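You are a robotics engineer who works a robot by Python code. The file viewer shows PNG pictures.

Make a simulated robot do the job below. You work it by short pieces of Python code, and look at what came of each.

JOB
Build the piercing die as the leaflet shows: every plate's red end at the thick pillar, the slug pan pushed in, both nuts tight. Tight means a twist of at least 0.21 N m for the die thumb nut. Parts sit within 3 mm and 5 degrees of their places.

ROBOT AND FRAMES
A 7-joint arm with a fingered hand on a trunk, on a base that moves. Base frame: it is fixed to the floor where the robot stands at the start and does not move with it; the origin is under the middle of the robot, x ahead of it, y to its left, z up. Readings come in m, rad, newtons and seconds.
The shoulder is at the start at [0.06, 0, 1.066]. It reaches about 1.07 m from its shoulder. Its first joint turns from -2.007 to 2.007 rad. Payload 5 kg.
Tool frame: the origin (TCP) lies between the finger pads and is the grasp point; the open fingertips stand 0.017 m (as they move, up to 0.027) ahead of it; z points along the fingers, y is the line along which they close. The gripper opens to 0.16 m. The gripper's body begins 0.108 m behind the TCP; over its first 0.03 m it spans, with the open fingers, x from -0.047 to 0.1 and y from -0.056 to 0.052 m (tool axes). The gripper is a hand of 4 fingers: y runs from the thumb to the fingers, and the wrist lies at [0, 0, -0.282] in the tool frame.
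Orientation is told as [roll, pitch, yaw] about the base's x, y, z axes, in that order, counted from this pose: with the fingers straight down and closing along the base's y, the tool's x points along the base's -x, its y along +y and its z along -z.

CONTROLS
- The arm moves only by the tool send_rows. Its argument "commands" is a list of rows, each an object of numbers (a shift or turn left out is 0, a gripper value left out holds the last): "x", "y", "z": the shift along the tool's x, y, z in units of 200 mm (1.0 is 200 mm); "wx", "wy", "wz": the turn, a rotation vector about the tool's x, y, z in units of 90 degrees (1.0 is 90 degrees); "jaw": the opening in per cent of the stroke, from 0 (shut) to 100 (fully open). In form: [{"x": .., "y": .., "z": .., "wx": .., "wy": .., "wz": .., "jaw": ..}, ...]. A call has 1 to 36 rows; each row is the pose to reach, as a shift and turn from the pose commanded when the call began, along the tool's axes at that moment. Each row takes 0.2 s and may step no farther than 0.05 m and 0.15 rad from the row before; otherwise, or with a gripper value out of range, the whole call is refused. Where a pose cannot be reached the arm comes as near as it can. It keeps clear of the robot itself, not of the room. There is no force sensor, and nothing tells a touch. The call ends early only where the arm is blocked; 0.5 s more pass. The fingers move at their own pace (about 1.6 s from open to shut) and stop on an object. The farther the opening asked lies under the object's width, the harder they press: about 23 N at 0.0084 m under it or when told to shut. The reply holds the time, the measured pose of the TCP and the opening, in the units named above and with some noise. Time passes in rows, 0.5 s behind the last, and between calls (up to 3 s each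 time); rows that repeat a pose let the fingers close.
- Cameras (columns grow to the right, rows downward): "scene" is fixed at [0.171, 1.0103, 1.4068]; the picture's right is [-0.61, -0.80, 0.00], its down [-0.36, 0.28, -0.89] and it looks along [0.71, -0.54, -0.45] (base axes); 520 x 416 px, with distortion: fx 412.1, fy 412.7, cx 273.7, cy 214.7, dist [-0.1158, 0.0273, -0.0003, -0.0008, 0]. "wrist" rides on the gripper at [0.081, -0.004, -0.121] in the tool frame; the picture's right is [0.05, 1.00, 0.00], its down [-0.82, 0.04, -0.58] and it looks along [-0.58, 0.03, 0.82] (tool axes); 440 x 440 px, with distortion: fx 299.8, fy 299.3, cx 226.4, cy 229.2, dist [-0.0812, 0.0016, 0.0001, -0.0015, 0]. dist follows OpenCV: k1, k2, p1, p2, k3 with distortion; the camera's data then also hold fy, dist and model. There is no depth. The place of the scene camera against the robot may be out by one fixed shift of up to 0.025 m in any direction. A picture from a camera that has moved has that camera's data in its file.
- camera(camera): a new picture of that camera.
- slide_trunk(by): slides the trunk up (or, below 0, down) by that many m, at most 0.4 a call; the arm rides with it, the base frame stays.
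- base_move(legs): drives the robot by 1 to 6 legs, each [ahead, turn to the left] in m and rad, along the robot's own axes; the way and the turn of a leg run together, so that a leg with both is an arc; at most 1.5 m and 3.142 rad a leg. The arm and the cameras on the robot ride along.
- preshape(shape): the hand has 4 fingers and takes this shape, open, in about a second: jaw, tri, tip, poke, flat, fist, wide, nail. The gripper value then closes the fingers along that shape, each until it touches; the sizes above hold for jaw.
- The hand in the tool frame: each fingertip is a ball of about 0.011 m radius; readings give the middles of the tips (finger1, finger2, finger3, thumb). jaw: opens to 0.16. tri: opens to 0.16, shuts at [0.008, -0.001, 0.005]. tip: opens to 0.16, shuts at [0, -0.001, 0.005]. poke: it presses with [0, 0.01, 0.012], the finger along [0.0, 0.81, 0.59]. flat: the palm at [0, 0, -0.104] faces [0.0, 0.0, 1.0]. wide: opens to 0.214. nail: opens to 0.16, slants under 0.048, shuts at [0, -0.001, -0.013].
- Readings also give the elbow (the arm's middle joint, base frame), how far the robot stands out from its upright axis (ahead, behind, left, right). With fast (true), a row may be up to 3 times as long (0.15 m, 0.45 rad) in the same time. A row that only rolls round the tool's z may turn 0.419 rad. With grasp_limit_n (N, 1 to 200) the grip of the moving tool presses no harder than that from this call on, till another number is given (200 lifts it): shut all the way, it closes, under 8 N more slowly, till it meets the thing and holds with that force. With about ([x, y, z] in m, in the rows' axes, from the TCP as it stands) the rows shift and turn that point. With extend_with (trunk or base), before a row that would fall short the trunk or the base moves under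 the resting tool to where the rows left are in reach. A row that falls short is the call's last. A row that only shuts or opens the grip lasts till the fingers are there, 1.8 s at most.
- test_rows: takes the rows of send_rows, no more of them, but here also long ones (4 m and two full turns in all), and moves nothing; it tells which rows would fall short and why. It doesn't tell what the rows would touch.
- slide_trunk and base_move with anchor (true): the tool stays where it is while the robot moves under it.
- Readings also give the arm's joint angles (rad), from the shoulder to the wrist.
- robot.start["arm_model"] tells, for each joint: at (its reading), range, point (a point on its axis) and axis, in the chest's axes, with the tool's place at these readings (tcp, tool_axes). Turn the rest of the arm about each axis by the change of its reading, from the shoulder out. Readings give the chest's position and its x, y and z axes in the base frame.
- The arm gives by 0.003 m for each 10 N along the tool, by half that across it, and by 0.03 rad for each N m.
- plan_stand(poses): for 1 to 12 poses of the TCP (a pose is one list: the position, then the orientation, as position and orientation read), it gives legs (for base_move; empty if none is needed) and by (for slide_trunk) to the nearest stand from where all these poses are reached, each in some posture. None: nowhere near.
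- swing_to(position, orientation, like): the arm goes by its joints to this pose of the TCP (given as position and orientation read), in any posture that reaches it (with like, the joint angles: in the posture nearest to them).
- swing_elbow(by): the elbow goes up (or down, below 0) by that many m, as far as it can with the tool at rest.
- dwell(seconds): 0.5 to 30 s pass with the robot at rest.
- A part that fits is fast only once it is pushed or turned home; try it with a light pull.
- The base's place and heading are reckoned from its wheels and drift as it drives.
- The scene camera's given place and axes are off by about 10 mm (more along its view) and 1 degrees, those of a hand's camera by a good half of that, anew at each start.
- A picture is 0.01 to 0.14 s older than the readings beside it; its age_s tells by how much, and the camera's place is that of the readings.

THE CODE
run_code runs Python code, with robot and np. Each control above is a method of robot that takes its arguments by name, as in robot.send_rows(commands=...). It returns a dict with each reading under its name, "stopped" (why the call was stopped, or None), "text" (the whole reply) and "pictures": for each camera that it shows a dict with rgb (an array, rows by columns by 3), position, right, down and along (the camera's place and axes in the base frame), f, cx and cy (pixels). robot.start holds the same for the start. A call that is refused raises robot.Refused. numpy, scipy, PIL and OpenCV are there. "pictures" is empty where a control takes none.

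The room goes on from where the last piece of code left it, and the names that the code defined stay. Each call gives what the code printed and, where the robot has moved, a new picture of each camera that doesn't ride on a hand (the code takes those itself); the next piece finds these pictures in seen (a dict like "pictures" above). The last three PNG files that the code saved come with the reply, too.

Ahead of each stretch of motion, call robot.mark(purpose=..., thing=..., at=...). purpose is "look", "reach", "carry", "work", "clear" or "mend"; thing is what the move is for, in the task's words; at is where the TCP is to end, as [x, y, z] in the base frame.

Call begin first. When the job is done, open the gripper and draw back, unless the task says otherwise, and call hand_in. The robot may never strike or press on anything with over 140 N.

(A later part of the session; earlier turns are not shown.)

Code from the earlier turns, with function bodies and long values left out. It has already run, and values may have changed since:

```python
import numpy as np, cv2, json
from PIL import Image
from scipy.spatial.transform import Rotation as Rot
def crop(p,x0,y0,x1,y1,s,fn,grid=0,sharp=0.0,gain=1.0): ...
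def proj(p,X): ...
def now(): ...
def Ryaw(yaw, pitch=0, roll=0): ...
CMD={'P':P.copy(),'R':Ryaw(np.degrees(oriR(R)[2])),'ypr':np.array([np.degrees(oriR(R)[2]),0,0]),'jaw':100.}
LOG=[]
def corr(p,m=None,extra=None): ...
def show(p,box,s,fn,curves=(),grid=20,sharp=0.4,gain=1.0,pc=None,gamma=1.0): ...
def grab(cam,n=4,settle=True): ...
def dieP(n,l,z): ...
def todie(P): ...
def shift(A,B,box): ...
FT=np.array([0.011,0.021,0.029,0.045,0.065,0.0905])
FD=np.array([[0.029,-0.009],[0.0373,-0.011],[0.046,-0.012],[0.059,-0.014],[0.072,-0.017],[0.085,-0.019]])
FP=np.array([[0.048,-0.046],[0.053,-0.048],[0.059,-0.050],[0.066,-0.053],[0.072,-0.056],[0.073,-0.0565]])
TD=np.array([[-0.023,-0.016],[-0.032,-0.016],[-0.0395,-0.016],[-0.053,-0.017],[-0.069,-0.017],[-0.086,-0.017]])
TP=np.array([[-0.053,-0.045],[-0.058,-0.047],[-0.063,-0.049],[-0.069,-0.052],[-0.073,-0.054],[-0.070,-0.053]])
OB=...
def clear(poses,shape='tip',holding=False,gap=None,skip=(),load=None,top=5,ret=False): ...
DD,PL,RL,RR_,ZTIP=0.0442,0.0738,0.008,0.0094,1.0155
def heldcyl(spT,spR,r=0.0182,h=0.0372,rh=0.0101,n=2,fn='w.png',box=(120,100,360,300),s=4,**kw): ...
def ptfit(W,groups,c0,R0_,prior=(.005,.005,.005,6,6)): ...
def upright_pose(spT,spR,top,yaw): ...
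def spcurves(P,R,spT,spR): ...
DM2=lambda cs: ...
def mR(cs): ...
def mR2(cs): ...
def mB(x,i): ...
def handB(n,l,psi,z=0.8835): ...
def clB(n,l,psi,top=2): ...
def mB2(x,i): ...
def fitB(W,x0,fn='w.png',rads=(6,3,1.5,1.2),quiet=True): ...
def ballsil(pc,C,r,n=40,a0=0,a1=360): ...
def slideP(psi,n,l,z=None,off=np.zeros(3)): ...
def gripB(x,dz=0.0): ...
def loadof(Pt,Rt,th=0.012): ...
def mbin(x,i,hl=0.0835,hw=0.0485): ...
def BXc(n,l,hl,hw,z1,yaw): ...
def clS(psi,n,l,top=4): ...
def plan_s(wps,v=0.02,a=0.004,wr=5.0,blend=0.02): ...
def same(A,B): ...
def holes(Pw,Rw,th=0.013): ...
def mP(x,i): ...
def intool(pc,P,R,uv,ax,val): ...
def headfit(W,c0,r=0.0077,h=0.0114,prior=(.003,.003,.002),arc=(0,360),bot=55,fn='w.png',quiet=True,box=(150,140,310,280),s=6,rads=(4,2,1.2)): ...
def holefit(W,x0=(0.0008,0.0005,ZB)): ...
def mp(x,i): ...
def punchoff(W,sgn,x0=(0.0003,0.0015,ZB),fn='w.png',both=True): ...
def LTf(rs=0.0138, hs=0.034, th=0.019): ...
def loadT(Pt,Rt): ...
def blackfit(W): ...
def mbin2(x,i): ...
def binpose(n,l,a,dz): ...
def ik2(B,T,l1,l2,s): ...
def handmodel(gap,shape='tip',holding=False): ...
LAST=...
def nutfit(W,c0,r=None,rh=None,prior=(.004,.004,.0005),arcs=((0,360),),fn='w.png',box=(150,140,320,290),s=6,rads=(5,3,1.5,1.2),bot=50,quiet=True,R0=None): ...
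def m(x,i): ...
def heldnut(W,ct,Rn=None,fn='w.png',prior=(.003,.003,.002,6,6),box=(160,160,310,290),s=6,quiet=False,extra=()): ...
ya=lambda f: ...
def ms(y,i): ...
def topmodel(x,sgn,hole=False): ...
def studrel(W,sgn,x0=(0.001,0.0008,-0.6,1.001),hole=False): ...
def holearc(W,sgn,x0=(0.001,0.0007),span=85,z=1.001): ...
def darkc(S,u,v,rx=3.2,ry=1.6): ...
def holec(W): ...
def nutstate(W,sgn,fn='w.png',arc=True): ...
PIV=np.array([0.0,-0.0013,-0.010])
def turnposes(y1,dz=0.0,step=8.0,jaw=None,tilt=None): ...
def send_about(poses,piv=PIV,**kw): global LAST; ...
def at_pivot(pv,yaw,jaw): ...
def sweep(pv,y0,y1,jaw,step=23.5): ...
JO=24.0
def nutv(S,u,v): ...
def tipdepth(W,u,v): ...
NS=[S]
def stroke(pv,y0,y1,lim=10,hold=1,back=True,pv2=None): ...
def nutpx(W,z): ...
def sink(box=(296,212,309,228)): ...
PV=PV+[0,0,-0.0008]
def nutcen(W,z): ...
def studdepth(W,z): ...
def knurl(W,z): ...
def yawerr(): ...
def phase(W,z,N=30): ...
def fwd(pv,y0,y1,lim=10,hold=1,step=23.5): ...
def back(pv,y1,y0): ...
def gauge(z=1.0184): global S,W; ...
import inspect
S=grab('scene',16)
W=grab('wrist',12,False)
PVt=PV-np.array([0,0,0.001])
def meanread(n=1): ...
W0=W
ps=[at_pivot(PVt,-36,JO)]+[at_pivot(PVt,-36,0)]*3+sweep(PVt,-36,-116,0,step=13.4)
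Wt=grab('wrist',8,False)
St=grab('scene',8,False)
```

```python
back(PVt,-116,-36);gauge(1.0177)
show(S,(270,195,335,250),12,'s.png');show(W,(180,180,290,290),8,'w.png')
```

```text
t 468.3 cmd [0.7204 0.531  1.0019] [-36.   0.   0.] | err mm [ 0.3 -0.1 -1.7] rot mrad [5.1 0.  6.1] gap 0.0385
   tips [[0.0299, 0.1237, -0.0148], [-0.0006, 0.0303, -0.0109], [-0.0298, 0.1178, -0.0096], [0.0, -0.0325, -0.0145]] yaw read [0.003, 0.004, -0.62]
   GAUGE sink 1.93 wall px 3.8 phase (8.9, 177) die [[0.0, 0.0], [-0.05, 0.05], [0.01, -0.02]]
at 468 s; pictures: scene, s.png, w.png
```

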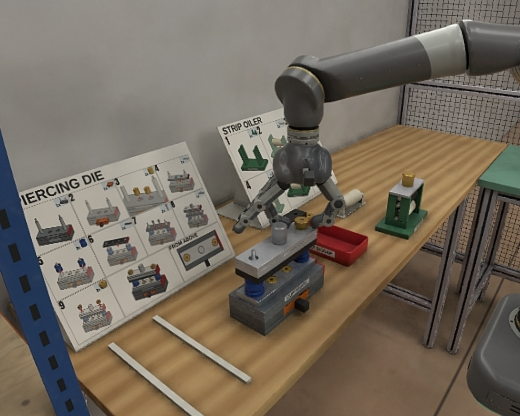

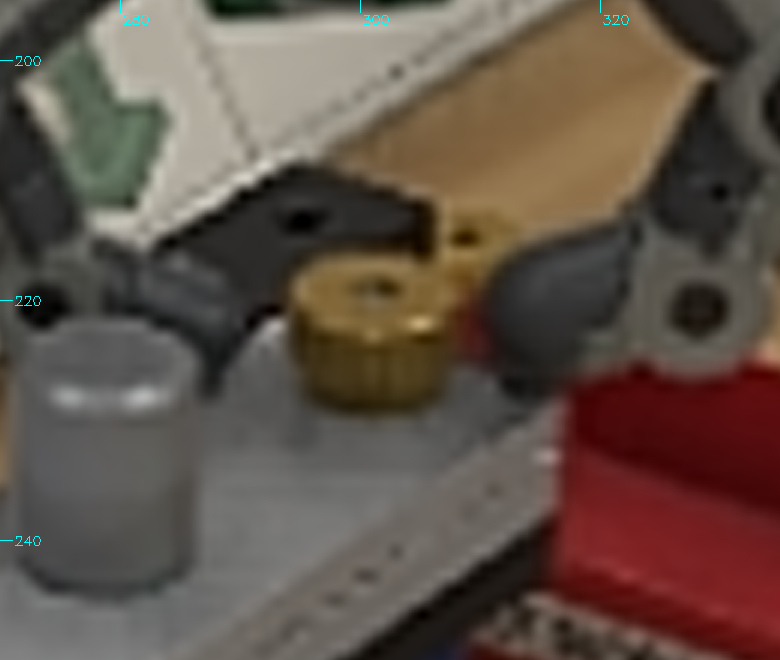

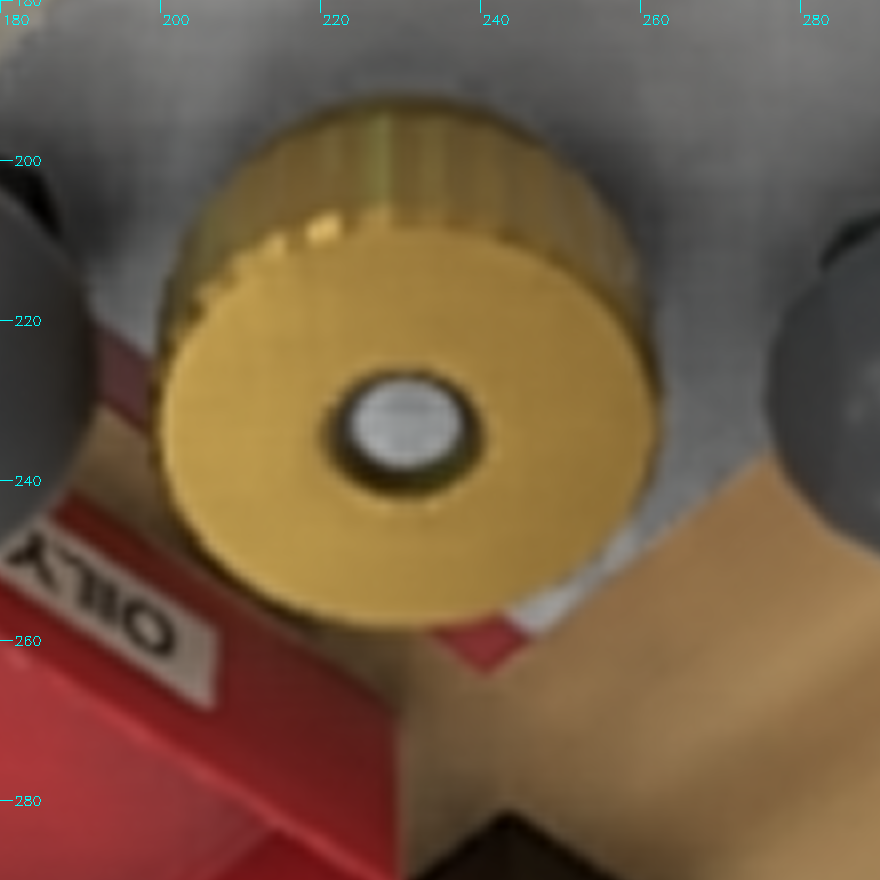

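```python
WS=[W0,W]
def studgeo(W,z):
    """depth of the stud top under the nut top, from the centres of both"""
    pc=corr(W);c=nutcen(W,z);uv=proj(pc,c[None])[0];g=W['rgb'].astype(np.float32)
    ys,xs=np.mgrid[0:440,0:440];m=((xs-uv[0])**2+(ys-uv[1])**2)<9.5**2
    b=g[...,2];hi=np.percentile(b[m],85);lo=np.percentile(b[m],15)
    w=np.clip((b-(lo+0.25*(hi-lo)))/(0.5*(hi-lo)),0,1)*m
    su,sv=(w*xs).sum()/w.sum(),(w*ys).sum()/w.sum()
    zs=np.linspace(-0.002,0.006,161);pr=proj(pc,c[None]-np.c_[0*zs,0*zs,zs])
    i=np.argmin(np.hypot(pr[:,0]-su,pr[:,1]-sv));return round(zs[i]*1000,2),np.round([su-uv[0],sv-uv[1]],2),round(float(w.sum()),1)
print(studgeo(W0,1.0177),studgeo(W,1.0175))
for k in range(2):
    fwd(PVt,-36,-126,lim=200,hold=1,step=18);back(PVt,-126,-36);gauge(1.0173);WS.append(W);print('   depth',studgeo(W,1.0173))
show(S,(270,195,335,250),12,'s.png');show(W,(180,180,290,290),8,'w.png')
```

```text
(np.float64(1.55), array([ 0.08, -1.97]), 123.6) (np.float64(1.0), array([ 0.16, -1.28]), 118.8)
t 471.0 cmd [0.7207 0.5292 1.0019] [-126.    0.    0.] | err mm [-0.2 -0.3 -0.7] rot mrad [-1.1 -2.4  1.8] gap 0.0217
   tips [[0.0302, 0.0934, 0.0042], [-0.0005, 0.0206, -0.0122], [-0.0297, 0.101, 0.0022], [-0.0004, -0.0259, -0.0138]] yaw read [0.003, 0.003, -2.198]
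   END yaw lag (np.float64(1.8), np.float64(1.1))
t 473.6 cmd [0.7204 0.531  1.0019] [-36.   0.   0.] | err mm [ 1.4 -0.8 -1.4] rot mrad [-1.1  1.8  5.9] gap 0.0382
   tips [[0.0298, 0.1233, -0.0145], [0.0004, 0.0298, -0.0118], [-0.0293, 0.1228, -0.0119], [0.0003, -0.0324, -0.0148]] yaw read [-0.001, 0.001, -0.621]
   GAUGE sink 1.85 wall px 3.65 phase (6.4, 218) die [[0.01, 0.0], [0.05, 0.02], [0.02, -0.02]]
   depth (np.float64(1.0), array([ 0.11, -1.29]), 119.2)
t 475.9 cmd [0.7207 0.5292 1.0019] [-126.    0.    0.] | err mm [-0.3 -2.4  0.7] rot mrad [ 0.2  1.6 -1. ] gap 0.0219
   tips [[0.0307, 0.0999, 0.002], [0.0002, 0.0185, -0.0127], [-0.0302, 0.1033, 0.0019], [-0.0003, -0.0257, -0.0143]] yaw read [-0.001, 0.002, -2.197]
   END yaw lag (np.float64(-1.0), np.float64(2.1))
t 478.4 cmd [0.7204 0.531  1.0019] [-36.   0.   0.] | err mm [ 0.8 -0.6  2.3] rot mrad [ 1.  -0.8  2.6] gap 0.0389
   tips [[0.0304, 0.1224, -0.0119], [0.0001, 0.03, -0.0115], [-0.0299, 0.1231, -0.0131], [0.0004, -0.0324, -0.0144]] yaw read [0.003, 0.002, -0.626]
   GAUGE sink 2.02 wall px 3.85 phase (2.7, 176) die [[-0.01, -0.01], [0.01, 0.02], [0.02, 0.01]]
   depth (np.float64(1.2), array([ 0.09, -1.46]), 118.9)
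at 478 s; pictures: scene, s.png, w.png
```

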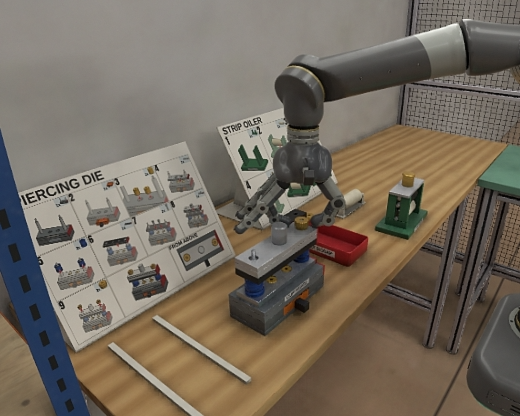

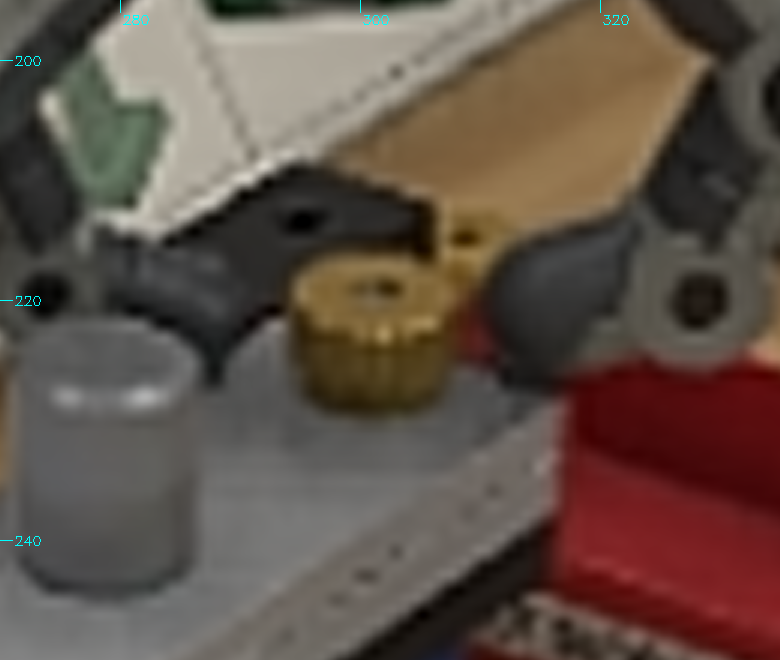

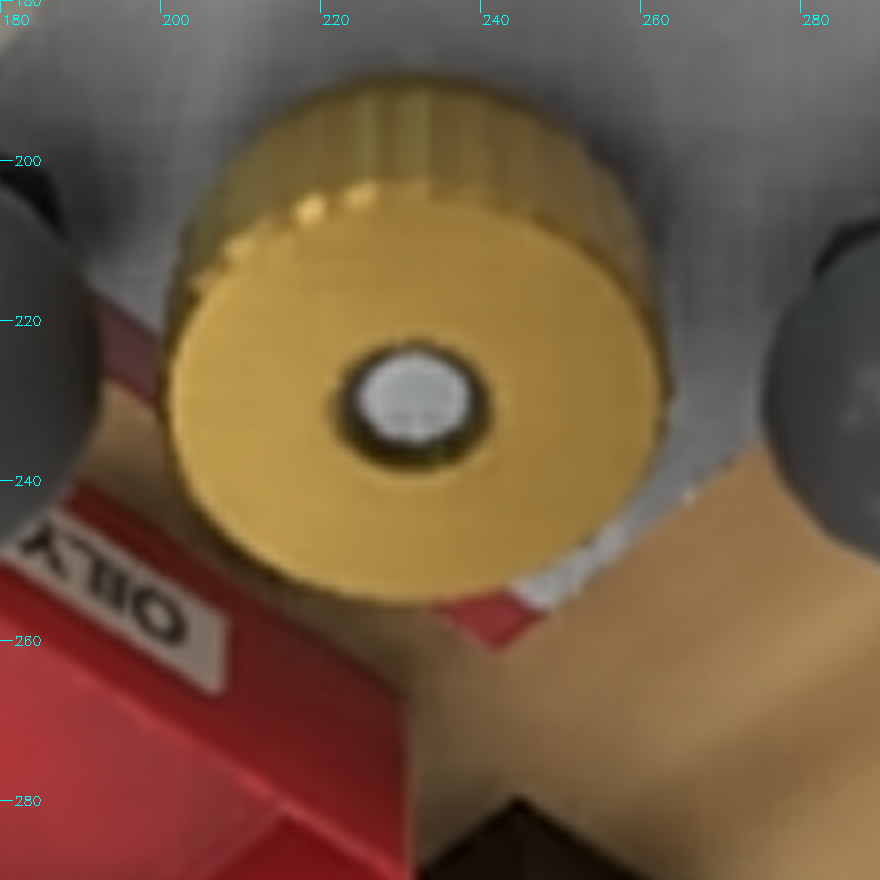

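```python
for a,b in zip(LOG[:-1],LOG[1:]):
    if np.linalg.norm(a[0]-b[0])<1e-5 and np.abs(a[1]-b[1]).max()<1e-3:
        print(b[4]['t'],'dP',np.round((b[2]-a[2])*1000,2),'dR',np.round(Rot.from_matrix(b[3]@a[3].T).as_rotvec()*1000,2),a[4]['finger_gap'],b[4]['finger_gap'])
print()
for a in LOG[-40:]:
    print(a[4]['t'],a[1][0],np.round((a[2]-a[0])*1000,1),np.round(Rot.from_matrix(a[3]@Ryaw(*a[1]).T).as_rotvec()*1000,1),a[4]['finger_gap'],a[4]['joint angles'],a[4]['fingertips'][1],a[4]['fingertips'][3])
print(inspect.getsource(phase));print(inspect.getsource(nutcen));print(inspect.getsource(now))
```

```text
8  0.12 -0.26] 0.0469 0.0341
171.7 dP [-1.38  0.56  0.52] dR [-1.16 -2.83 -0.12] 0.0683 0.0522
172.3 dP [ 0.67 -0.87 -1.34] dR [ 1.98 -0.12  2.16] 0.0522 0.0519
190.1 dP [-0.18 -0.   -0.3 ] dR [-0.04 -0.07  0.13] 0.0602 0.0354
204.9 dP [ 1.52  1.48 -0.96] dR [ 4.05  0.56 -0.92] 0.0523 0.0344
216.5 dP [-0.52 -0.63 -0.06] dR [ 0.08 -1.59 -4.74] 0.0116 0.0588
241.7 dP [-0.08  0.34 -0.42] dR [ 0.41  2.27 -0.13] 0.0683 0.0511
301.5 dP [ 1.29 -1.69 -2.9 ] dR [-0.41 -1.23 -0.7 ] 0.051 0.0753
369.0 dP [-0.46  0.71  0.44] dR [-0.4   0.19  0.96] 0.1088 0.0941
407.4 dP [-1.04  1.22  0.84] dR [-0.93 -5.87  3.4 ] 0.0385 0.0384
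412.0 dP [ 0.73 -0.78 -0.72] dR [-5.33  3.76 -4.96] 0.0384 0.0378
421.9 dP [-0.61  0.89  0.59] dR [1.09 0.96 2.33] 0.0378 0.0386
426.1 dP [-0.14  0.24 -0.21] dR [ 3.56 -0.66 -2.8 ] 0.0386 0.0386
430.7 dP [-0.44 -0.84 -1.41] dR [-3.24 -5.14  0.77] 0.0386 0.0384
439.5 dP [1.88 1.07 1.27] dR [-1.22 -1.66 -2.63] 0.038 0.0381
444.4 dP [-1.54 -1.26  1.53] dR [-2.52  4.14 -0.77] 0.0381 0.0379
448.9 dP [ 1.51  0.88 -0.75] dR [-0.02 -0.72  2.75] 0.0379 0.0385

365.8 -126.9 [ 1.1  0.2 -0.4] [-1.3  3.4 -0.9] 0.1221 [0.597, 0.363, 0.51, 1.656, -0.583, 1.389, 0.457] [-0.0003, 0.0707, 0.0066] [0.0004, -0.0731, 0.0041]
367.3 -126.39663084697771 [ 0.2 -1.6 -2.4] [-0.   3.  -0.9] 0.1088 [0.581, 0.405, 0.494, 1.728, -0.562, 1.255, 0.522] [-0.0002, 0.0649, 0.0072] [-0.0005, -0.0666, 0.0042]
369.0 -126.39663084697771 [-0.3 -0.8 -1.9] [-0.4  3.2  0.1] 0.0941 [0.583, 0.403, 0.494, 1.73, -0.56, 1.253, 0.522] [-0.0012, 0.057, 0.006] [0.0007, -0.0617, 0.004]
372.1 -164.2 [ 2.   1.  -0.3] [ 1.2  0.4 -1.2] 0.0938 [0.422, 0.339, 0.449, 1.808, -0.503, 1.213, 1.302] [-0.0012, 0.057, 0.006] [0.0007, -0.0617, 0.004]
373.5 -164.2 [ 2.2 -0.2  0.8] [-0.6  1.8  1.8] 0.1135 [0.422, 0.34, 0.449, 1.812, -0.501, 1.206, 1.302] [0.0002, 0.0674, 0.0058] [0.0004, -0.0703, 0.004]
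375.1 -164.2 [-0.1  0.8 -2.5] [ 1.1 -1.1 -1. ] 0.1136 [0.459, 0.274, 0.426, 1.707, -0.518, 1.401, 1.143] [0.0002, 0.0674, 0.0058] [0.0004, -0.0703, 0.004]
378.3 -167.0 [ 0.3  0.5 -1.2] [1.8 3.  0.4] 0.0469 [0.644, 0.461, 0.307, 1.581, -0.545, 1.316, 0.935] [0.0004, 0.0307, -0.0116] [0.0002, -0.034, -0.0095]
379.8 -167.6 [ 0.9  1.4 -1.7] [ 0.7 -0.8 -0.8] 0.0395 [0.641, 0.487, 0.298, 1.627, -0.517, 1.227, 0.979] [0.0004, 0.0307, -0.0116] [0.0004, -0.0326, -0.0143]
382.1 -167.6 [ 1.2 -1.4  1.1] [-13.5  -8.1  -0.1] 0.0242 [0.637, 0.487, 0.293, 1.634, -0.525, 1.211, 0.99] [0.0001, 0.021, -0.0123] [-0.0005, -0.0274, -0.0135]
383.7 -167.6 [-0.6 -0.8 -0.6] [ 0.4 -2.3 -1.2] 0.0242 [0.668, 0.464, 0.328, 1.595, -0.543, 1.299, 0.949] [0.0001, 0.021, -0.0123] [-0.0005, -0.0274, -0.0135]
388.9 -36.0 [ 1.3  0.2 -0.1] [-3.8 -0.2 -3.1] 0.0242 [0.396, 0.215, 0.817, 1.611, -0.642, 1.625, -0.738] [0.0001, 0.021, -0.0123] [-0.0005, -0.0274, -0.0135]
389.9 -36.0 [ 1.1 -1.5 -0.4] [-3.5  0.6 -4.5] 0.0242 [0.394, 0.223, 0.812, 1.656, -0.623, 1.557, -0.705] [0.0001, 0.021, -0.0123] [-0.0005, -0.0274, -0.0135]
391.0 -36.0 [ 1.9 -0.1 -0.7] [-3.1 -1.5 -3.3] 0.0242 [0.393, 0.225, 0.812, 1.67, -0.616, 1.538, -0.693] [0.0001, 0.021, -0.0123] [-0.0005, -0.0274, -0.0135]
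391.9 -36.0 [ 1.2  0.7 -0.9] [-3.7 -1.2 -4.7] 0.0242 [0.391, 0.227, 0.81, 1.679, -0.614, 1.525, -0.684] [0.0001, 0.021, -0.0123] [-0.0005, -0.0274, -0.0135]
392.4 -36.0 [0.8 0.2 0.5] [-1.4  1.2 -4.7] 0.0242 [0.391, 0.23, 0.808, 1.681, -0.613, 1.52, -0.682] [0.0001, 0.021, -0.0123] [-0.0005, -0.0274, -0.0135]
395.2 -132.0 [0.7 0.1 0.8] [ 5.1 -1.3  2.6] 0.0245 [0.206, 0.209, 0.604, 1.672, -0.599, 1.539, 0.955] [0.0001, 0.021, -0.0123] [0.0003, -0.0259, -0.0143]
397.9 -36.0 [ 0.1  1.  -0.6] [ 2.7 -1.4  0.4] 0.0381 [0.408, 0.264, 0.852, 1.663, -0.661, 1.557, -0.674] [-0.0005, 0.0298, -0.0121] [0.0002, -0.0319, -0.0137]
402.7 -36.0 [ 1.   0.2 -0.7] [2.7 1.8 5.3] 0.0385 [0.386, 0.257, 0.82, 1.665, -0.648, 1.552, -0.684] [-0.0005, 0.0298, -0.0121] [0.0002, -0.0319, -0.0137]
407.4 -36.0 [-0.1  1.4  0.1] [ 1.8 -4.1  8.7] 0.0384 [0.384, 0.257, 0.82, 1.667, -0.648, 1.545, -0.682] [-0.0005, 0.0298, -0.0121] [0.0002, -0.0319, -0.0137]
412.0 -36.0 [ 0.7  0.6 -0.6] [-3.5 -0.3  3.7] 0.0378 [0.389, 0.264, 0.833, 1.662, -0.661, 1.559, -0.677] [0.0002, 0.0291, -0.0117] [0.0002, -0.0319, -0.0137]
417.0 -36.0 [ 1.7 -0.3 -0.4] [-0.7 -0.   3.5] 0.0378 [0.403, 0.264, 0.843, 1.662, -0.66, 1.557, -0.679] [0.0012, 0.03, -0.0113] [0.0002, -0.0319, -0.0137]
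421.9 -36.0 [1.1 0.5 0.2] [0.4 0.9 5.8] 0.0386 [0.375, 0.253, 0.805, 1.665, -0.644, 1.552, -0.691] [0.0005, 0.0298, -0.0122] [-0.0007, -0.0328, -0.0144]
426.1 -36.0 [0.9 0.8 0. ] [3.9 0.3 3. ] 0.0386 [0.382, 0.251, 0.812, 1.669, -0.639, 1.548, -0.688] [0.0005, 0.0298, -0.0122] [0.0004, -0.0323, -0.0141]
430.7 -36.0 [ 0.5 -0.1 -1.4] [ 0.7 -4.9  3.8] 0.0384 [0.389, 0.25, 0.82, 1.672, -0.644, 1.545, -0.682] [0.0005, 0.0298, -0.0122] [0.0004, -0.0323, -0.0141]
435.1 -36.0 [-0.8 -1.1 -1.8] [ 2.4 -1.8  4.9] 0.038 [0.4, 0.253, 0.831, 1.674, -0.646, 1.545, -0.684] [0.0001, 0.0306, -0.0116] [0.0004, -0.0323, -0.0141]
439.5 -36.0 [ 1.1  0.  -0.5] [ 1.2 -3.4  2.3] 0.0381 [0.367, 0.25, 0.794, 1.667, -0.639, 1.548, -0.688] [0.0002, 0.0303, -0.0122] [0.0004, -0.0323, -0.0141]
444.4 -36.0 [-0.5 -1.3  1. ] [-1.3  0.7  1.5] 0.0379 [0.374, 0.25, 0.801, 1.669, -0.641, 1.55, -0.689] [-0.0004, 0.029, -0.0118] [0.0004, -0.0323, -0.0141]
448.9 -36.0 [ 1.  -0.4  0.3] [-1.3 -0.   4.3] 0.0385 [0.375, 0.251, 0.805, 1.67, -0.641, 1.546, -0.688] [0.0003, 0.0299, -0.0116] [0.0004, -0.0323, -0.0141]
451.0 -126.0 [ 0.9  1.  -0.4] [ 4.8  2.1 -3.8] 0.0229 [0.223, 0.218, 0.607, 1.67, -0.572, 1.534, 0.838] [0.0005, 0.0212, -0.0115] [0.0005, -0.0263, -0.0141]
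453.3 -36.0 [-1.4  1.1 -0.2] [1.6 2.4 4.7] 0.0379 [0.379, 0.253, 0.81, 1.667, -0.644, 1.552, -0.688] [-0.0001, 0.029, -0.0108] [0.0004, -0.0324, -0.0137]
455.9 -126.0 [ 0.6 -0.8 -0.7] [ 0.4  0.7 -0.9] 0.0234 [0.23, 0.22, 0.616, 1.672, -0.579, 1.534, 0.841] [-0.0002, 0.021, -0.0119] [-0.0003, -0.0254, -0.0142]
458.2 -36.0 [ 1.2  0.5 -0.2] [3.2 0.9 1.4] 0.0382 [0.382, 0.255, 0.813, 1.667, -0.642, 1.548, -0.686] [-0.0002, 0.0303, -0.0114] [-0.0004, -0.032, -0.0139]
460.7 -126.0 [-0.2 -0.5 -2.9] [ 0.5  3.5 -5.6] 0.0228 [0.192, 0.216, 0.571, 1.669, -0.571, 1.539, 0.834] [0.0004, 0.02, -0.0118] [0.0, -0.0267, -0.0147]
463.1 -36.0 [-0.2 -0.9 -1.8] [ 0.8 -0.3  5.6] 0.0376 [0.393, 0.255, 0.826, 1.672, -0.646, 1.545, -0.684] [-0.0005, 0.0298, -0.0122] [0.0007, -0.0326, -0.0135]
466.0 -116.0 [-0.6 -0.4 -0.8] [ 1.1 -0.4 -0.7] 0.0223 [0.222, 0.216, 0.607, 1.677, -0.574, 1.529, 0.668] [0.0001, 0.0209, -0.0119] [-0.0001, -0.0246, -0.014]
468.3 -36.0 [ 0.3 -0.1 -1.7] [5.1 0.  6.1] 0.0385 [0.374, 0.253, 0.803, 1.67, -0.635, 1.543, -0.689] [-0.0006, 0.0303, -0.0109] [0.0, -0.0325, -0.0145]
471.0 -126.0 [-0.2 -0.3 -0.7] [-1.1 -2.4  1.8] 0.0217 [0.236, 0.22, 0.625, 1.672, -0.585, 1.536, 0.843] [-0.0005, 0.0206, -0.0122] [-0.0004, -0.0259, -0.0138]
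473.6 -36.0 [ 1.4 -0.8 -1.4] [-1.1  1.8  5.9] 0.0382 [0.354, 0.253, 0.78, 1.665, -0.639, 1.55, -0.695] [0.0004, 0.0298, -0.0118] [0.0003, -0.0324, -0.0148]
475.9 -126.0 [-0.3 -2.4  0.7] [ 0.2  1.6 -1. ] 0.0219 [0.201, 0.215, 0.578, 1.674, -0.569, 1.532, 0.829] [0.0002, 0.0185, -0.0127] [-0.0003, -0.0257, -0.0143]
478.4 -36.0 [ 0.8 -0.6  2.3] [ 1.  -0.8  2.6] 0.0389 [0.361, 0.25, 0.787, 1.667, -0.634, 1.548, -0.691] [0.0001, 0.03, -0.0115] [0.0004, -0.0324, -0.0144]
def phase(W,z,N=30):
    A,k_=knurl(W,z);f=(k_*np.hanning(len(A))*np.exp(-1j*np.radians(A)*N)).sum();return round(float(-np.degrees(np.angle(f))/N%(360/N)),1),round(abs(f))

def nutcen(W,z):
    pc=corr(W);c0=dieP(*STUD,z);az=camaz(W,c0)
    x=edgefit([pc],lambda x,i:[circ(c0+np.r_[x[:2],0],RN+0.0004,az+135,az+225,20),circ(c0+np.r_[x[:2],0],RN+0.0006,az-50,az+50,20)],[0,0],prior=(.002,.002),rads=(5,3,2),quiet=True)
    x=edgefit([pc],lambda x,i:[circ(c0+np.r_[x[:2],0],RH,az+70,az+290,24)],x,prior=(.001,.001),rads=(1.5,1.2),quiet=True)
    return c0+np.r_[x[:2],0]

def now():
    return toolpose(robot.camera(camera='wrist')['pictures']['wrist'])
at 478 s; pictures: none, as the robot has not moved
```

```python
tiles=[]
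for Wk in WS:
    c=nutcen(Wk,1.0173);uv=proj(corr(Wk),c[None])[0]
    M=np.array([[14,0,-14*(uv[0]-16)],[0,14,-14*(uv[1]-16)]],np.float32)
    t=cv2.warpAffine(Wk['rgb'].astype(np.float32),M,(448,448),flags=cv2.INTER_CUBIC);tiles.append(np.clip(t,0,255).astype(np.uint8))
    print(np.round(todie(c)*1000,2),uv)
Image.fromarray(np.vstack([np.hstack(tiles[:2]),np.hstack(tiles[2:4])])).save('w.png')
for i,s in enumerate(NS):
    print(i,[shift(NS[0],s,b)[0].tolist() for b in((296,212,309,228),(298,232,316,250),(270,222,288,246),(232,246,275,280))])
ref=NS[-1]
tl=[crop(s,290,208,314,234,16,None,1000,0.4,1.0) for s in NS[-8:]]
Image.fromarray(np.vstack([np.hstack(tl[:4]),np.hstack(tl[4:])])).save('s.png')
```

```text
[   0.24  -73.27 1017.3 ] [233.2656 232.4378]
[   0.19  -73.78 1017.3 ] [230.4278 234.2334]
[   0.54  -74.1  1017.3 ] [230.4296 232.306 ]
[   1.8   -74.87 1017.3 ] [231.6232 231.2194]
0 [[0.0, 0.0], [0.0, 0.0], [0.0, 0.0], [0.0, 0.0]]
1 [[0.05, 0.17], [0.07, -0.05], [-0.01, 0.14], [-0.0, -0.0]]
2 [[0.19, 0.27], [-0.03, 0.03], [0.04, 0.06], [-0.02, -0.02]]
3 [[0.16, 0.39], [-0.08, 0.08], [0.04, 0.07], [0.01, 0.01]]
4 [[-0.02, 0.47], [-0.07, 0.08], [-0.02, 0.01], [0.04, 0.02]]
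5 [[0.25, 0.61], [0.02, -0.02], [0.01, 0.06], [0.01, 0.02]]
6 [[0.25, 0.7], [-0.05, 0.06], [-0.02, 0.09], [0.02, -0.0]]
7 [[0.06, 0.86], [-0.05, 0.06], [0.08, 0.1], [0.01, -0.01]]
8 [[0.11, 1.04], [0.01, -0.01], [0.06, 0.19], [0.01, 0.02]]
9 [[0.05, 1.06], [-0.08, 0.09], [0.07, 0.11], [0.02, 0.02]]
10 [[0.03, 1.25], [-0.08, 0.07], [0.05, 0.12], [0.04, -0.0]]
11 [[0.19, 1.39], [-0.15, 0.13], [-0.05, 0.14], [-0.03, -0.02]]
12 [[0.08, 1.46], [-0.11, 0.11], [-0.04, 0.11], [0.0, -0.0]]
13 [[0.08, 1.69], [-0.14, 0.13], [-0.03, 0.15], [0.01, 0.0]]
14 [[0.26, 1.68], [-0.11, 0.13], [0.05, 0.15], [-0.02, -0.02]]
15 [[0.06, 1.93], [-0.08, 0.07], [0.04, 0.18], [0.01, -0.02]]
16 [[0.14, 1.85], [0.01, -0.01], [0.01, 0.15], [0.02, -0.02]]
17 [[0.09, 2.02], [-0.09, 0.09], [0.08, 0.1], [0.02, 0.01]]
at 478 s; pictures: w.png, s.png
```

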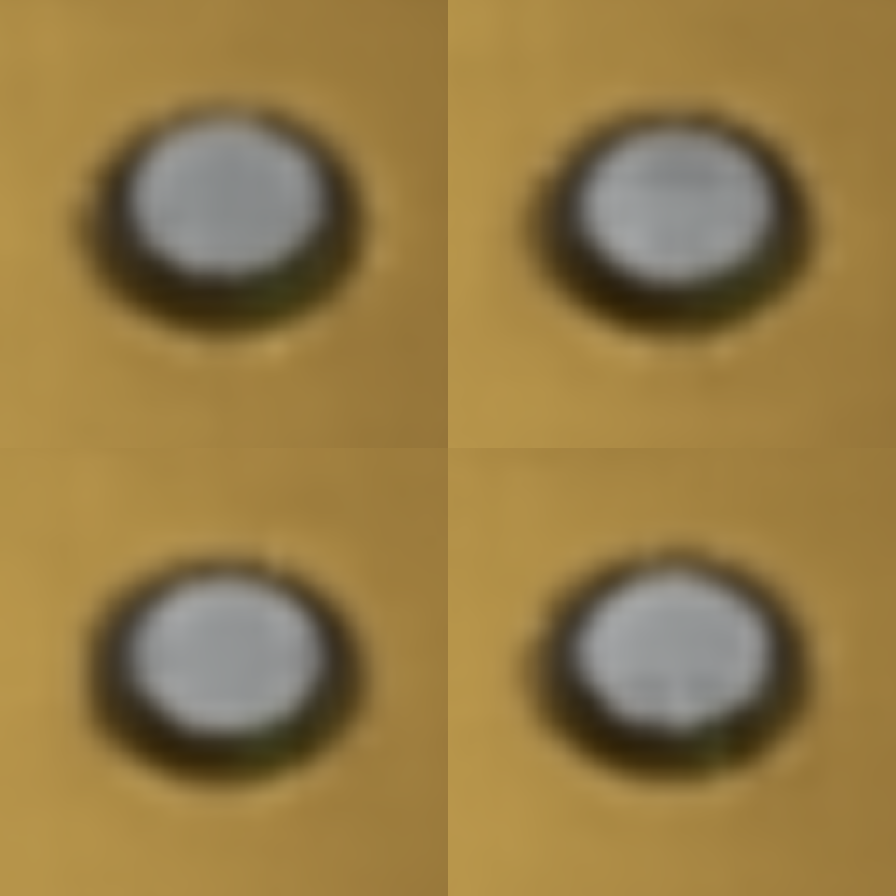

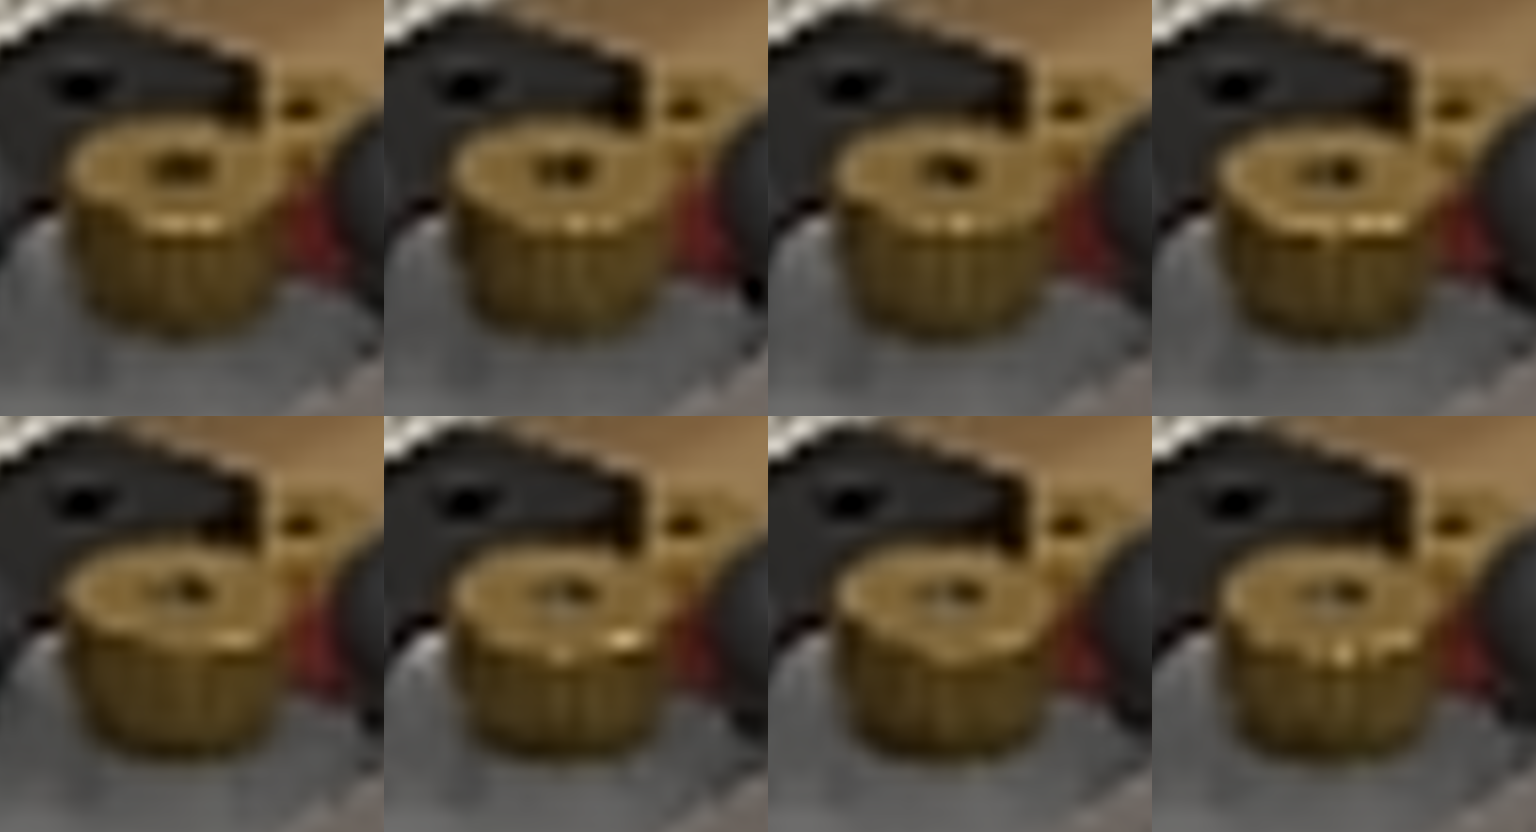

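```python
SK=('nut2','nut1','bench','punchL','punchR','spring1','spring2','strip','black')
for n in ('top','shank','black','bin','holder','cradle','cradbase','leaf2','strip','punchL','spring1'):
    o=OB[n];print(n,[np.round(x,4).tolist() if hasattr(x,'shape') and x.ndim==1 else x for x in o[:4] if not(hasattr(x,'shape') and x.ndim==2)])
for yaw in range(-260,120,10):
    ps=[at_pivot(dieP(0.1585,-0.341,0.871),yaw,24)]
    o=clear(ps,'nail',skip=('nut2','nut1','bench'),ret=True,top=2);o2=clear(ps,'nail',holding=True,gap=0.024,skip=('nut2','nut1','bench'),ret=True,top=2)
    print(yaw,[(n,round(v[0]*1000),v[1]) for n,v in o],[(n,round(v[0]*1000),v[1]) for n,v in o2])
```

```text
top ['b', [0.0, 0.0, 0.9892], [0.0274, 0.0938, 0.0112]]
shank ['c', [0.0, 0.0, 1.018], 0.015, 0.0175]
black ['b', [0.0, 0.0, 0.9705], [0.0274, 0.0938, 0.0075]]
bin ['b', [0.0333, -0.2455, 0.8745], [0.0852, 0.05, 0.0245]]
holder ['b', [0.158, -0.2495, 0.8785], [0.0195, 0.0495, 0.0285]]
cradle ['b', [0.1085, -0.48, 0.88], [0.0205, 0.068, 0.03]]
cradbase ['b', [0.1093, -0.48, 0.8565], [0.0248, 0.071, 0.0065]]
leaf2 ['b', [0.3036, -0.4198, 0.9904], [0.003, 0.2105, 0.15]]
strip ['b', [0.0, 0.0, 0.9178], [0.0274, 0.094, 0.0077]]
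punchL ['c', [0.0, 0.024, 0.984], 0.0077, 0.006]
spring1 ['c', [0.0, 0.0738, 0.9412], 0.0182, 0.02124999999999999]
-260 [('bin', -7, 'f3'), ('leaf2', 4, 'thumb')] [('bin', -7, 'f3'), ('leaf2', 6, 'thumb')]
-250 [('leaf2', 3, 'thumb'), ('base2', 9, 'thumb')] [('leaf2', 5, 'thumb'), ('bin', 11, 'f3c')]
-240 [('leaf2', 5, 'thumb'), ('cradle', 9, 'f1')] [('cradbase', 6, 'f1c'), ('leaf2', 7, 'thumb')]
-230 [('cradle', -7, 'f1'), ('leaf2', 8, 'thumb')] [('cradbase', -10, 'f1c'), ('cradle', -7, 'f1')]
-220 [('cradle', -18, 'f1'), ('cradbase', 7, 'f1')] [('cradle', -18, 'f1c'), ('cradbase', -16, 'f1c')]
-210 [('cradle', -25, 'f1'), ('cradbase', 2, 'f1')] [('cradle', -25, 'f1c'), ('cradbase', -16, 'f1c')]
-200 [('cradle', -30, 'f1'), ('holder', -5, 'thumb')] [('cradle', -30, 'f1'), ('cradbase', -16, 'f1c')]
-190 [('cradle', -14, 'f3'), ('holder', -13, 'thumb')] [('cradbase', -16, 'f3c'), ('holder', -14, 'thumb')]
-180 [('cradle', -25, 'f3'), ('holder', -20, 'thumb')] [('cradle', -25, 'f3'), ('holder', -21, 'thumb')]
-170 [('holder', -29, 'thumb'), ('cradle', -23, 'f3')] [('holder', -27, 'thumb'), ('cradle', -23, 'f3')]
-160 [('holder', -31, 'thumb'), ('cradle', -4, 'f3')] [('holder', -27, 'thumb'), ('cradbase', -9, 'f3c')]
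-150 [('holder', -21, 'thumb'), ('leaf2', 2, 'f1')] [('holder', -22, 'thumb'), ('leaf2', 2, 'f1')]
-140 [('holder', -14, 'thumb'), ('leaf2', -13, 'f1')] [('holder', -15, 'thumb'), ('leaf2', -13, 'f1')]
-130 [('leaf2', -14, 'f1'), ('bin', -12, 'thumb')] [('base2', -16, 'f1c'), ('leaf2', -14, 'f1')]
-120 [('bin', -13, 'thumb'), ('leaf2', -13, 'f1')] [('base2', -16, 'f1c'), ('leaf2', -13, 'f1')]
-110 [('leaf2', -15, 'f1'), ('bin', -7, 'thumb')] [('base2', -16, 'f1c'), ('leaf2', -15, 'f1')]
-100 [('leaf2', -15, 'f1'), ('base2', 2, 'f1')] [('base2', -16, 'f1c'), ('leaf2', -15, 'f1')]
-90 [('leaf2', -15, 'f1'), ('leaf2back', 1, 'f1')] [('base2', -16, 'f1c'), ('leaf2', -15, 'f1')]
-80 [('leaf2', -14, 'f1'), ('base2', 2, 'f1')] [('base2', -16, 'f1c'), ('leaf2', -14, 'f1')]
-70 [('leaf2', -15, 'f1'), ('base2', 2, 'f1')] [('base2', -16, 'f1c'), ('leaf2', -15, 'f1')]
-60 [('leaf2', -15, 'f3'), ('leaf2back', 1, 'f3')] [('base2', -16, 'f1c'), ('leaf2', -15, 'f3')]
-50 [('leaf2', -15, 'f3'), ('base2', 2, 'f1')] [('base2', -16, 'f1c'), ('leaf2', -15, 'f3')]
-40 [('leaf2', -13, 'f3'), ('base2', 2, 'f1')] [('base2', -16, 'f3c'), ('leaf2', -14, 'f3c')]
-30 [('leaf2', -14, 'f3'), ('base2', 2, 'f1')] [('base2', -16, 'f3c'), ('leaf2', -14, 'f3')]
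-20 [('leaf2', -14, 'f3'), ('cradle', -4, 'thumb')] [('base2', -16, 'f3c'), ('leaf2', -14, 'f3')]
-10 [('holder', -15, 'f1'), ('leaf2', -14, 'f3')] [('holder', -23, 'f1c'), ('leaf2', -14, 'f3')]
0 [('holder', -30, 'f1'), ('leaf2', -5, 'f3')] [('holder', -30, 'f1'), ('leaf2', -5, 'f3')]
10 [('holder', -27, 'f2'), ('cradle', 7, 'thumb')] [('holder', -26, 'f2'), ('bin', 5, 'f1c')]
20 [('holder', -28, 'f2'), ('bin', -11, 'f1')] [('holder', -26, 'f2'), ('bin', -11, 'f1')]
30 [('bin', -32, 'f1'), ('holder', -30, 'f3')] [('bin', -32, 'f1'), ('holder', -30, 'f3')]
40 [('bin', -34, 'f1'), ('holder', -15, 'f3')] [('bin', -34, 'f1'), ('holder', -24, 'f3c')]
50 [('bin', -34, 'f1'), ('holder', -5, 'f2')] [('bin', -34, 'f1'), ('holder', -12, 'f3c')]
60 [('bin', -34, 'f3'), ('holder', 3, 'f2')] [('bin', -34, 'f3'), ('holder', 1, 'f3c')]
70 [('bin', -34, 'f3'), ('holder', 11, 'f2')] [('bin', -34, 'f3'), ('holder', 10, 'f2')]
80 [('bin', -34, 'f3'), ('leaf2', 10, 'thumb')] [('bin', -34, 'f3'), ('leaf2', 12, 'thumb')]
90 [('bin', -27, 'f3'), ('leaf2', 6, 'thumb')] [('bin', -27, 'f3'), ('leaf2', 8, 'thumb')]
100 [('bin', -7, 'f3'), ('leaf2', 4, 'thumb')] [('bin', -7, 'f3'), ('leaf2', 6, 'thumb')]
110 [('leaf2', 3, 'thumb'), ('base2', 9, 'thumb')] [('leaf2', 5, 'thumb'), ('bin', 11, 'f3c')]
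at 478 s; pictures: none, as the robot has not moved
```

```python
print(FT,FP,FD,TP,TD)
for yaw in range(-260,120,10):
    out=[]
    for shp in('jaw','tip'):
        ps=[(dieP(0.1585,-0.341,0.878),np.array([yaw,0,0.]),24)]
        o=clear(ps,shp,holding=True,skip=('nut2','nut1','bench'),ret=True,top=1);out.append([(n,round(v[0]*1000),v[1]) for n,v in o])
    for sg in(1,-1):
        for shp in('jaw','tip'):
            ps=[(dieP(0,sg*PL,1.019),np.array([yaw,0,0.]),24)]
            o=clear(ps,shp,holding=True,skip=('nut2','nut1','top'),ret=True,top=1);out.append([(n,round(v[0]*1000),v[1]) for n,v in o])
    print(yaw,*out)
```

```text
[0.011  0.021  0.029  0.045  0.065  0.0905] [[ 0.048  -0.046 ]
 [ 0.053  -0.048 ]
 [ 0.059  -0.05  ]
 [ 0.066  -0.053 ]
 [ 0.072  -0.056 ]
 [ 0.073  -0.0565]] [[ 0.029  -0.009 ]
 [ 0.0373 -0.011 ]
 [ 0.046  -0.012 ]
 [ 0.059  -0.014 ]
 [ 0.072  -0.017 ]
 [ 0.085  -0.019 ]] [[-0.053 -0.045]
 [-0.058 -0.047]
 [-0.063 -0.049]
 [-0.069 -0.052]
 [-0.073 -0.054]
 [-0.07  -0.053]] [[-0.023  -0.016 ]
 [-0.032  -0.016 ]
 [-0.0395 -0.016 ]
 [-0.053  -0.017 ]
 [-0.069  -0.017 ]
 [-0.086  -0.017 ]]
-260 [('bin', 0, 'f3')] [('bin', -6, 'f3')] [('pilL', 11, 'thumb')] [('pilL', 11, 'thumb')] [('pilR', 10, 'f2')] [('pilR', 10, 'f2')]
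-250 [('bin', 8, 'f3')] [('bin', 12, 'f3c')] [('pilL', 11, 'f2')] [('pilL', 11, 'f2')] [('pilR', 10, 'thumb')] [('pilR', 10, 'thumb')]
-240 [('bin', 14, 'f3')] [('cradbase', 9, 'f1c')] [('pilL', 11, 'f2')] [('pilL', 11, 'f2')] [('pilR', 10, 'thumb')] [('pilR', 10, 'thumb')]
-230 [('cradle', 9, 'f1')] [('cradle', -6, 'f1c')] [('shank', 11, 'f1')] [('pilL', 11, 'f2')] [('pilR', 10, 'thumb')] [('pilR', 10, 'thumb')]
-220 [('cradle', 4, 'f1')] [('cradle', -18, 'f1c')] [('shank', 4, 'f1')] [('pilL', 11, 'f2')] [('pilR', 10, 'thumb')] [('pilR', 10, 'thumb')]
-210 [('holder', 3, 'thumb')] [('cradle', -27, 'f1c')] [('shank', -4, 'f1')] [('pilL', 11, 'f2')] [('pilR', 10, 'thumb')] [('pilR', 10, 'thumb')]
-200 [('holder', -5, 'thumb')] [('cradle', -28, 'f1')] [('shank', -9, 'f1')] [('shank', 1, 'f1c')] [('pilR', 10, 'thumb')] [('pilR', 10, 'thumb')]
-190 [('holder', -13, 'thumb')] [('holder', -13, 'thumb')] [('shank', -8, 'f1')] [('shank', -7, 'f1c')] [('pilR', 10, 'thumb')] [('pilR', 10, 'thumb')]
-180 [('holder', -16, 'thumb')] [('cradle', -23, 'f3c')] [('shank', -2, 'f1')] [('shank', -8, 'f1c')] [('shank', 5, 'thumb')] [('shank', 5, 'thumb')]
-170 [('holder', -18, 'thumb')] [('cradle', -22, 'f3')] [('shank', -1, 'f2')] [('shank', -1, 'f2')] [('shank', 2, 'thumb')] [('shank', 2, 'thumb')]
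-160 [('holder', -18, 'thumb')] [('holder', -18, 'thumb')] [('shank', -1, 'f2')] [('shank', -1, 'f2')] [('shank', 2, 'thumb')] [('shank', 2, 'thumb')]
-150 [('holder', -16, 'thumb')] [('holder', -16, 'thumb')] [('shank', -1, 'f3')] [('shank', -8, 'f3c')] [('shank', 5, 'thumb')] [('shank', 5, 'thumb')]
-140 [('holder', -13, 'thumb')] [('holder', -13, 'thumb')] [('shank', -8, 'f3')] [('shank', -8, 'f3c')] [('pilR', 10, 'thumb')] [('pilR', 10, 'thumb')]
-130 [('holder', -6, 'thumb')] [('leaf2', -13, 'f1c')] [('shank', -9, 'f3')] [('shank', 1, 'f3c')] [('pilR', 10, 'thumb')] [('pilR', 10, 'thumb')]
-120 [('bin', 1, 'thumb')] [('leaf2', -14, 'f1')] [('shank', -4, 'f3')] [('pilL', 11, 'f2')] [('pilR', 10, 'thumb')] [('pilR', 10, 'thumb')]
-110 [('bin', 6, 'thumb')] [('leaf2', -14, 'f1')] [('shank', 4, 'f3')] [('pilL', 11, 'f2')] [('pilR', 10, 'thumb')] [('pilR', 10, 'thumb')]
-100 [('leaf2', 10, 'f1')] [('leaf2', -14, 'f1')] [('shank', 11, 'f3')] [('pilL', 11, 'f2')] [('pilR', 10, 'thumb')] [('pilR', 10, 'thumb')]
-90 [('leaf2', 12, 'f1')] [('leaf2', -14, 'f1')] [('pilL', 11, 'f2')] [('pilL', 11, 'f2')] [('pilR', 10, 'thumb')] [('pilR', 10, 'thumb')]
-80 [('holder', 9, 'f1')] [('leaf2', -14, 'f1c')] [('pilL', 11, 'f2')] [('pilL', 11, 'f2')] [('pilR', 10, 'thumb')] [('pilR', 10, 'thumb')]
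-70 [('holder', 2, 'f1')] [('leaf2', -15, 'f1')] [('pilL', 11, 'thumb')] [('pilL', 11, 'thumb')] [('pilR', 10, 'f2')] [('pilR', 10, 'f2')]
-60 [('holder', -5, 'f1')] [('leaf2', -15, 'f3')] [('pilL', 11, 'thumb')] [('pilL', 11, 'thumb')] [('pilR', 10, 'f2')] [('pilR', 10, 'f2')]
-50 [('holder', -11, 'f1')] [('leaf2', -15, 'f3')] [('pilL', 11, 'thumb')] [('pilL', 11, 'thumb')] [('pilR', 10, 'f2')] [('pilR', 10, 'f2')]
-40 [('holder', -16, 'f1')] [('leaf2', -14, 'f3c')] [('pilL', 11, 'thumb')] [('pilL', 11, 'thumb')] [('shank', 4, 'f1')] [('pilR', 10, 'f2')]
-30 [('holder', -21, 'f1')] [('leaf2', -14, 'f3')] [('pilL', 11, 'thumb')] [('pilL', 11, 'thumb')] [('shank', -4, 'f1')] [('pilR', 10, 'f2')]
-20 [('holder', -25, 'f1')] [('leaf2', -13, 'f3')] [('pilL', 11, 'thumb')] [('pilL', 11, 'thumb')] [('shank', -9, 'f1')] [('shank', 1, 'f1c')]
-10 [('holder', -24, 'f1')] [('holder', -22, 'f1c')] [('shank', 10, 'thumb')] [('shank', 10, 'thumb')] [('shank', -8, 'f1')] [('shank', -7, 'f1c')]
0 [('holder', -18, 'f2')] [('holder', -27, 'f1c')] [('shank', 5, 'thumb')] [('shank', 5, 'thumb')] [('shank', -2, 'f1')] [('shank', -8, 'f1c')]
10 [('holder', -19, 'f2')] [('holder', -19, 'f2')] [('shank', 2, 'thumb')] [('shank', 2, 'thumb')] [('shank', -1, 'f2')] [('shank', -1, 'f2')]
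20 [('holder', -19, 'f2')] [('holder', -19, 'f2')] [('shank', 2, 'thumb')] [('shank', 2, 'thumb')] [('shank', -1, 'f2')] [('shank', -1, 'f2')]
30 [('holder', -18, 'f2')] [('holder', -25, 'f3c')] [('shank', 5, 'thumb')] [('shank', 5, 'thumb')] [('shank', -1, 'f3')] [('shank', -8, 'f3c')]
40 [('holder', -24, 'f3')] [('bin', -33, 'f1c')] [('shank', 10, 'thumb')] [('shank', 10, 'thumb')] [('shank', -8, 'f3')] [('shank', -8, 'f3c')]
50 [('holder', -25, 'f3')] [('bin', -25, 'f1c')] [('pilL', 11, 'thumb')] [('pilL', 11, 'thumb')] [('shank', -9, 'f3')] [('shank', 1, 'f3c')]
60 [('holder', -21, 'f3')] [('bin', -17, 'f1')] [('pilL', 11, 'thumb')] [('pilL', 11, 'thumb')] [('shank', -4, 'f3')] [('pilR', 10, 'f2')]
70 [('holder', -16, 'f3')] [('bin', -31, 'f3c')] [('pilL', 11, 'thumb')] [('pilL', 11, 'thumb')] [('shank', 4, 'f3')] [('pilR', 10, 'f2')]
80 [('holder', -11, 'f3')] [('bin', -32, 'f3c')] [('pilL', 11, 'thumb')] [('pilL', 11, 'thumb')] [('pilR', 10, 'f2')] [('pilR', 10, 'f2')]
90 [('bin', -7, 'f3')] [('bin', -19, 'f3c')] [('pilL', 11, 'thumb')] [('pilL', 11, 'thumb')] [('pilR', 10, 'f2')] [('pilR', 10, 'f2')]
100 [('bin', 0, 'f3')] [('bin', -6, 'f3')] [('pilL', 11, 'thumb')] [('pilL', 11, 'thumb')] [('pilR', 10, 'f2')] [('pilR', 10, 'f2')]
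110 [('bin', 8, 'f3')] [('bin', 12, 'f3c')] [('pilL', 11, 'f2')] [('pilL', 11, 'f2')] [('pilR', 10, 'thumb')] [('pilR', 10, 'thumb')]
at 478 s; pictures: none, as the robot has not moved
```

```python
def twist(pv,y0,y1,step=10,hold=2,piv=PIV,at=None,jo=None):
    at=at or at_pivot;jo=JO if jo is None else jo
    n=int(np.ceil(abs(y1-y0)/step))
    ps=[at(pv,y0,0)]*(1+hold)+[at(pv,y0+(y1-y0)*i/n,0) for i in range(1,n+1)]
    r=send_about(ps,piv=piv,grasp_limit_n=200);e0=yawerr()
    P1,R1=now();Wh=grab('wrist',6,False);P1b,R1b=now()
    r2=send_about([at(pv,y1,jo)],piv=piv);P2,R2=now();Wo=grab('wrist',8,False)
    d=Rot.from_matrix(R1@R2.T).as_rotvec()*1000
    print('   reading lag',e0,'creep',np.round(Rot.from_matrix(R1b@R1.T).as_rotvec()*1000,2),'WIND-UP mrad',np.round(d,2),'=> N m',round(d[2]/30,3),'dP',np.round((P1-P2)*1000,2),'q7',r['joint angles'][6],r2['joint angles'][6])
    return Wh,Wo
Wh,Wo=twist(PVt,-36,-76)
print(phase(Wh,1.0170),phase(Wo,1.0170),studgeo(Wo,1.017))
a=show(Wh,(160,170,310,290),6,None);b=show(Wo,(160,170,310,290),6,None);Image.fromarray(np.vstack([a,b])).save('w.png')
St=grab('scene',8,False);show(St,(255,180,345,260),10,'s.png')
```

```text
t 481.2 cmd [0.7209 0.5303 1.0019] [-76.   0.   0.] | err mm [ 1.2 -0.3 -1.5] rot mrad [ 1.  -4.5  5.9] gap 0.0217
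   tips [[0.0298, 0.0993, 0.0028], [0.0001, 0.0205, -0.0119], [-0.0302, 0.0978, 0.0024], [0.0005, -0.0252, -0.014]] yaw read [0.006, 0.0, -1.32]
t 482.9 cmd [0.7209 0.5303 1.0019] [-76.   0.   0.] | err mm [-0.2  0.4 -0.7] rot mrad [ 0.5 -1.6  1.2] gap 0.0387
   tips [[0.0299, 0.1239, -0.0144], [-0.0006, 0.0305, -0.0123], [-0.0299, 0.1216, -0.0125], [0.0001, -0.0321, -0.0137]] yaw read [0.001, 0.001, -1.324]
   reading lag (np.float64(5.9), np.float64(6.5)) creep [0. 0. 0.] WIND-UP mrad [ 0.46 -2.93  4.68] => N m 0.156 dP [ 1.42 -0.63 -0.76] q7 -0.024 -0.017
(11.2, 41) (10.0, 74) (np.float64(1.05), array([ 0.28, -1.35]), 116.1)
at 483 s; pictures: scene, w.png, s.png
```

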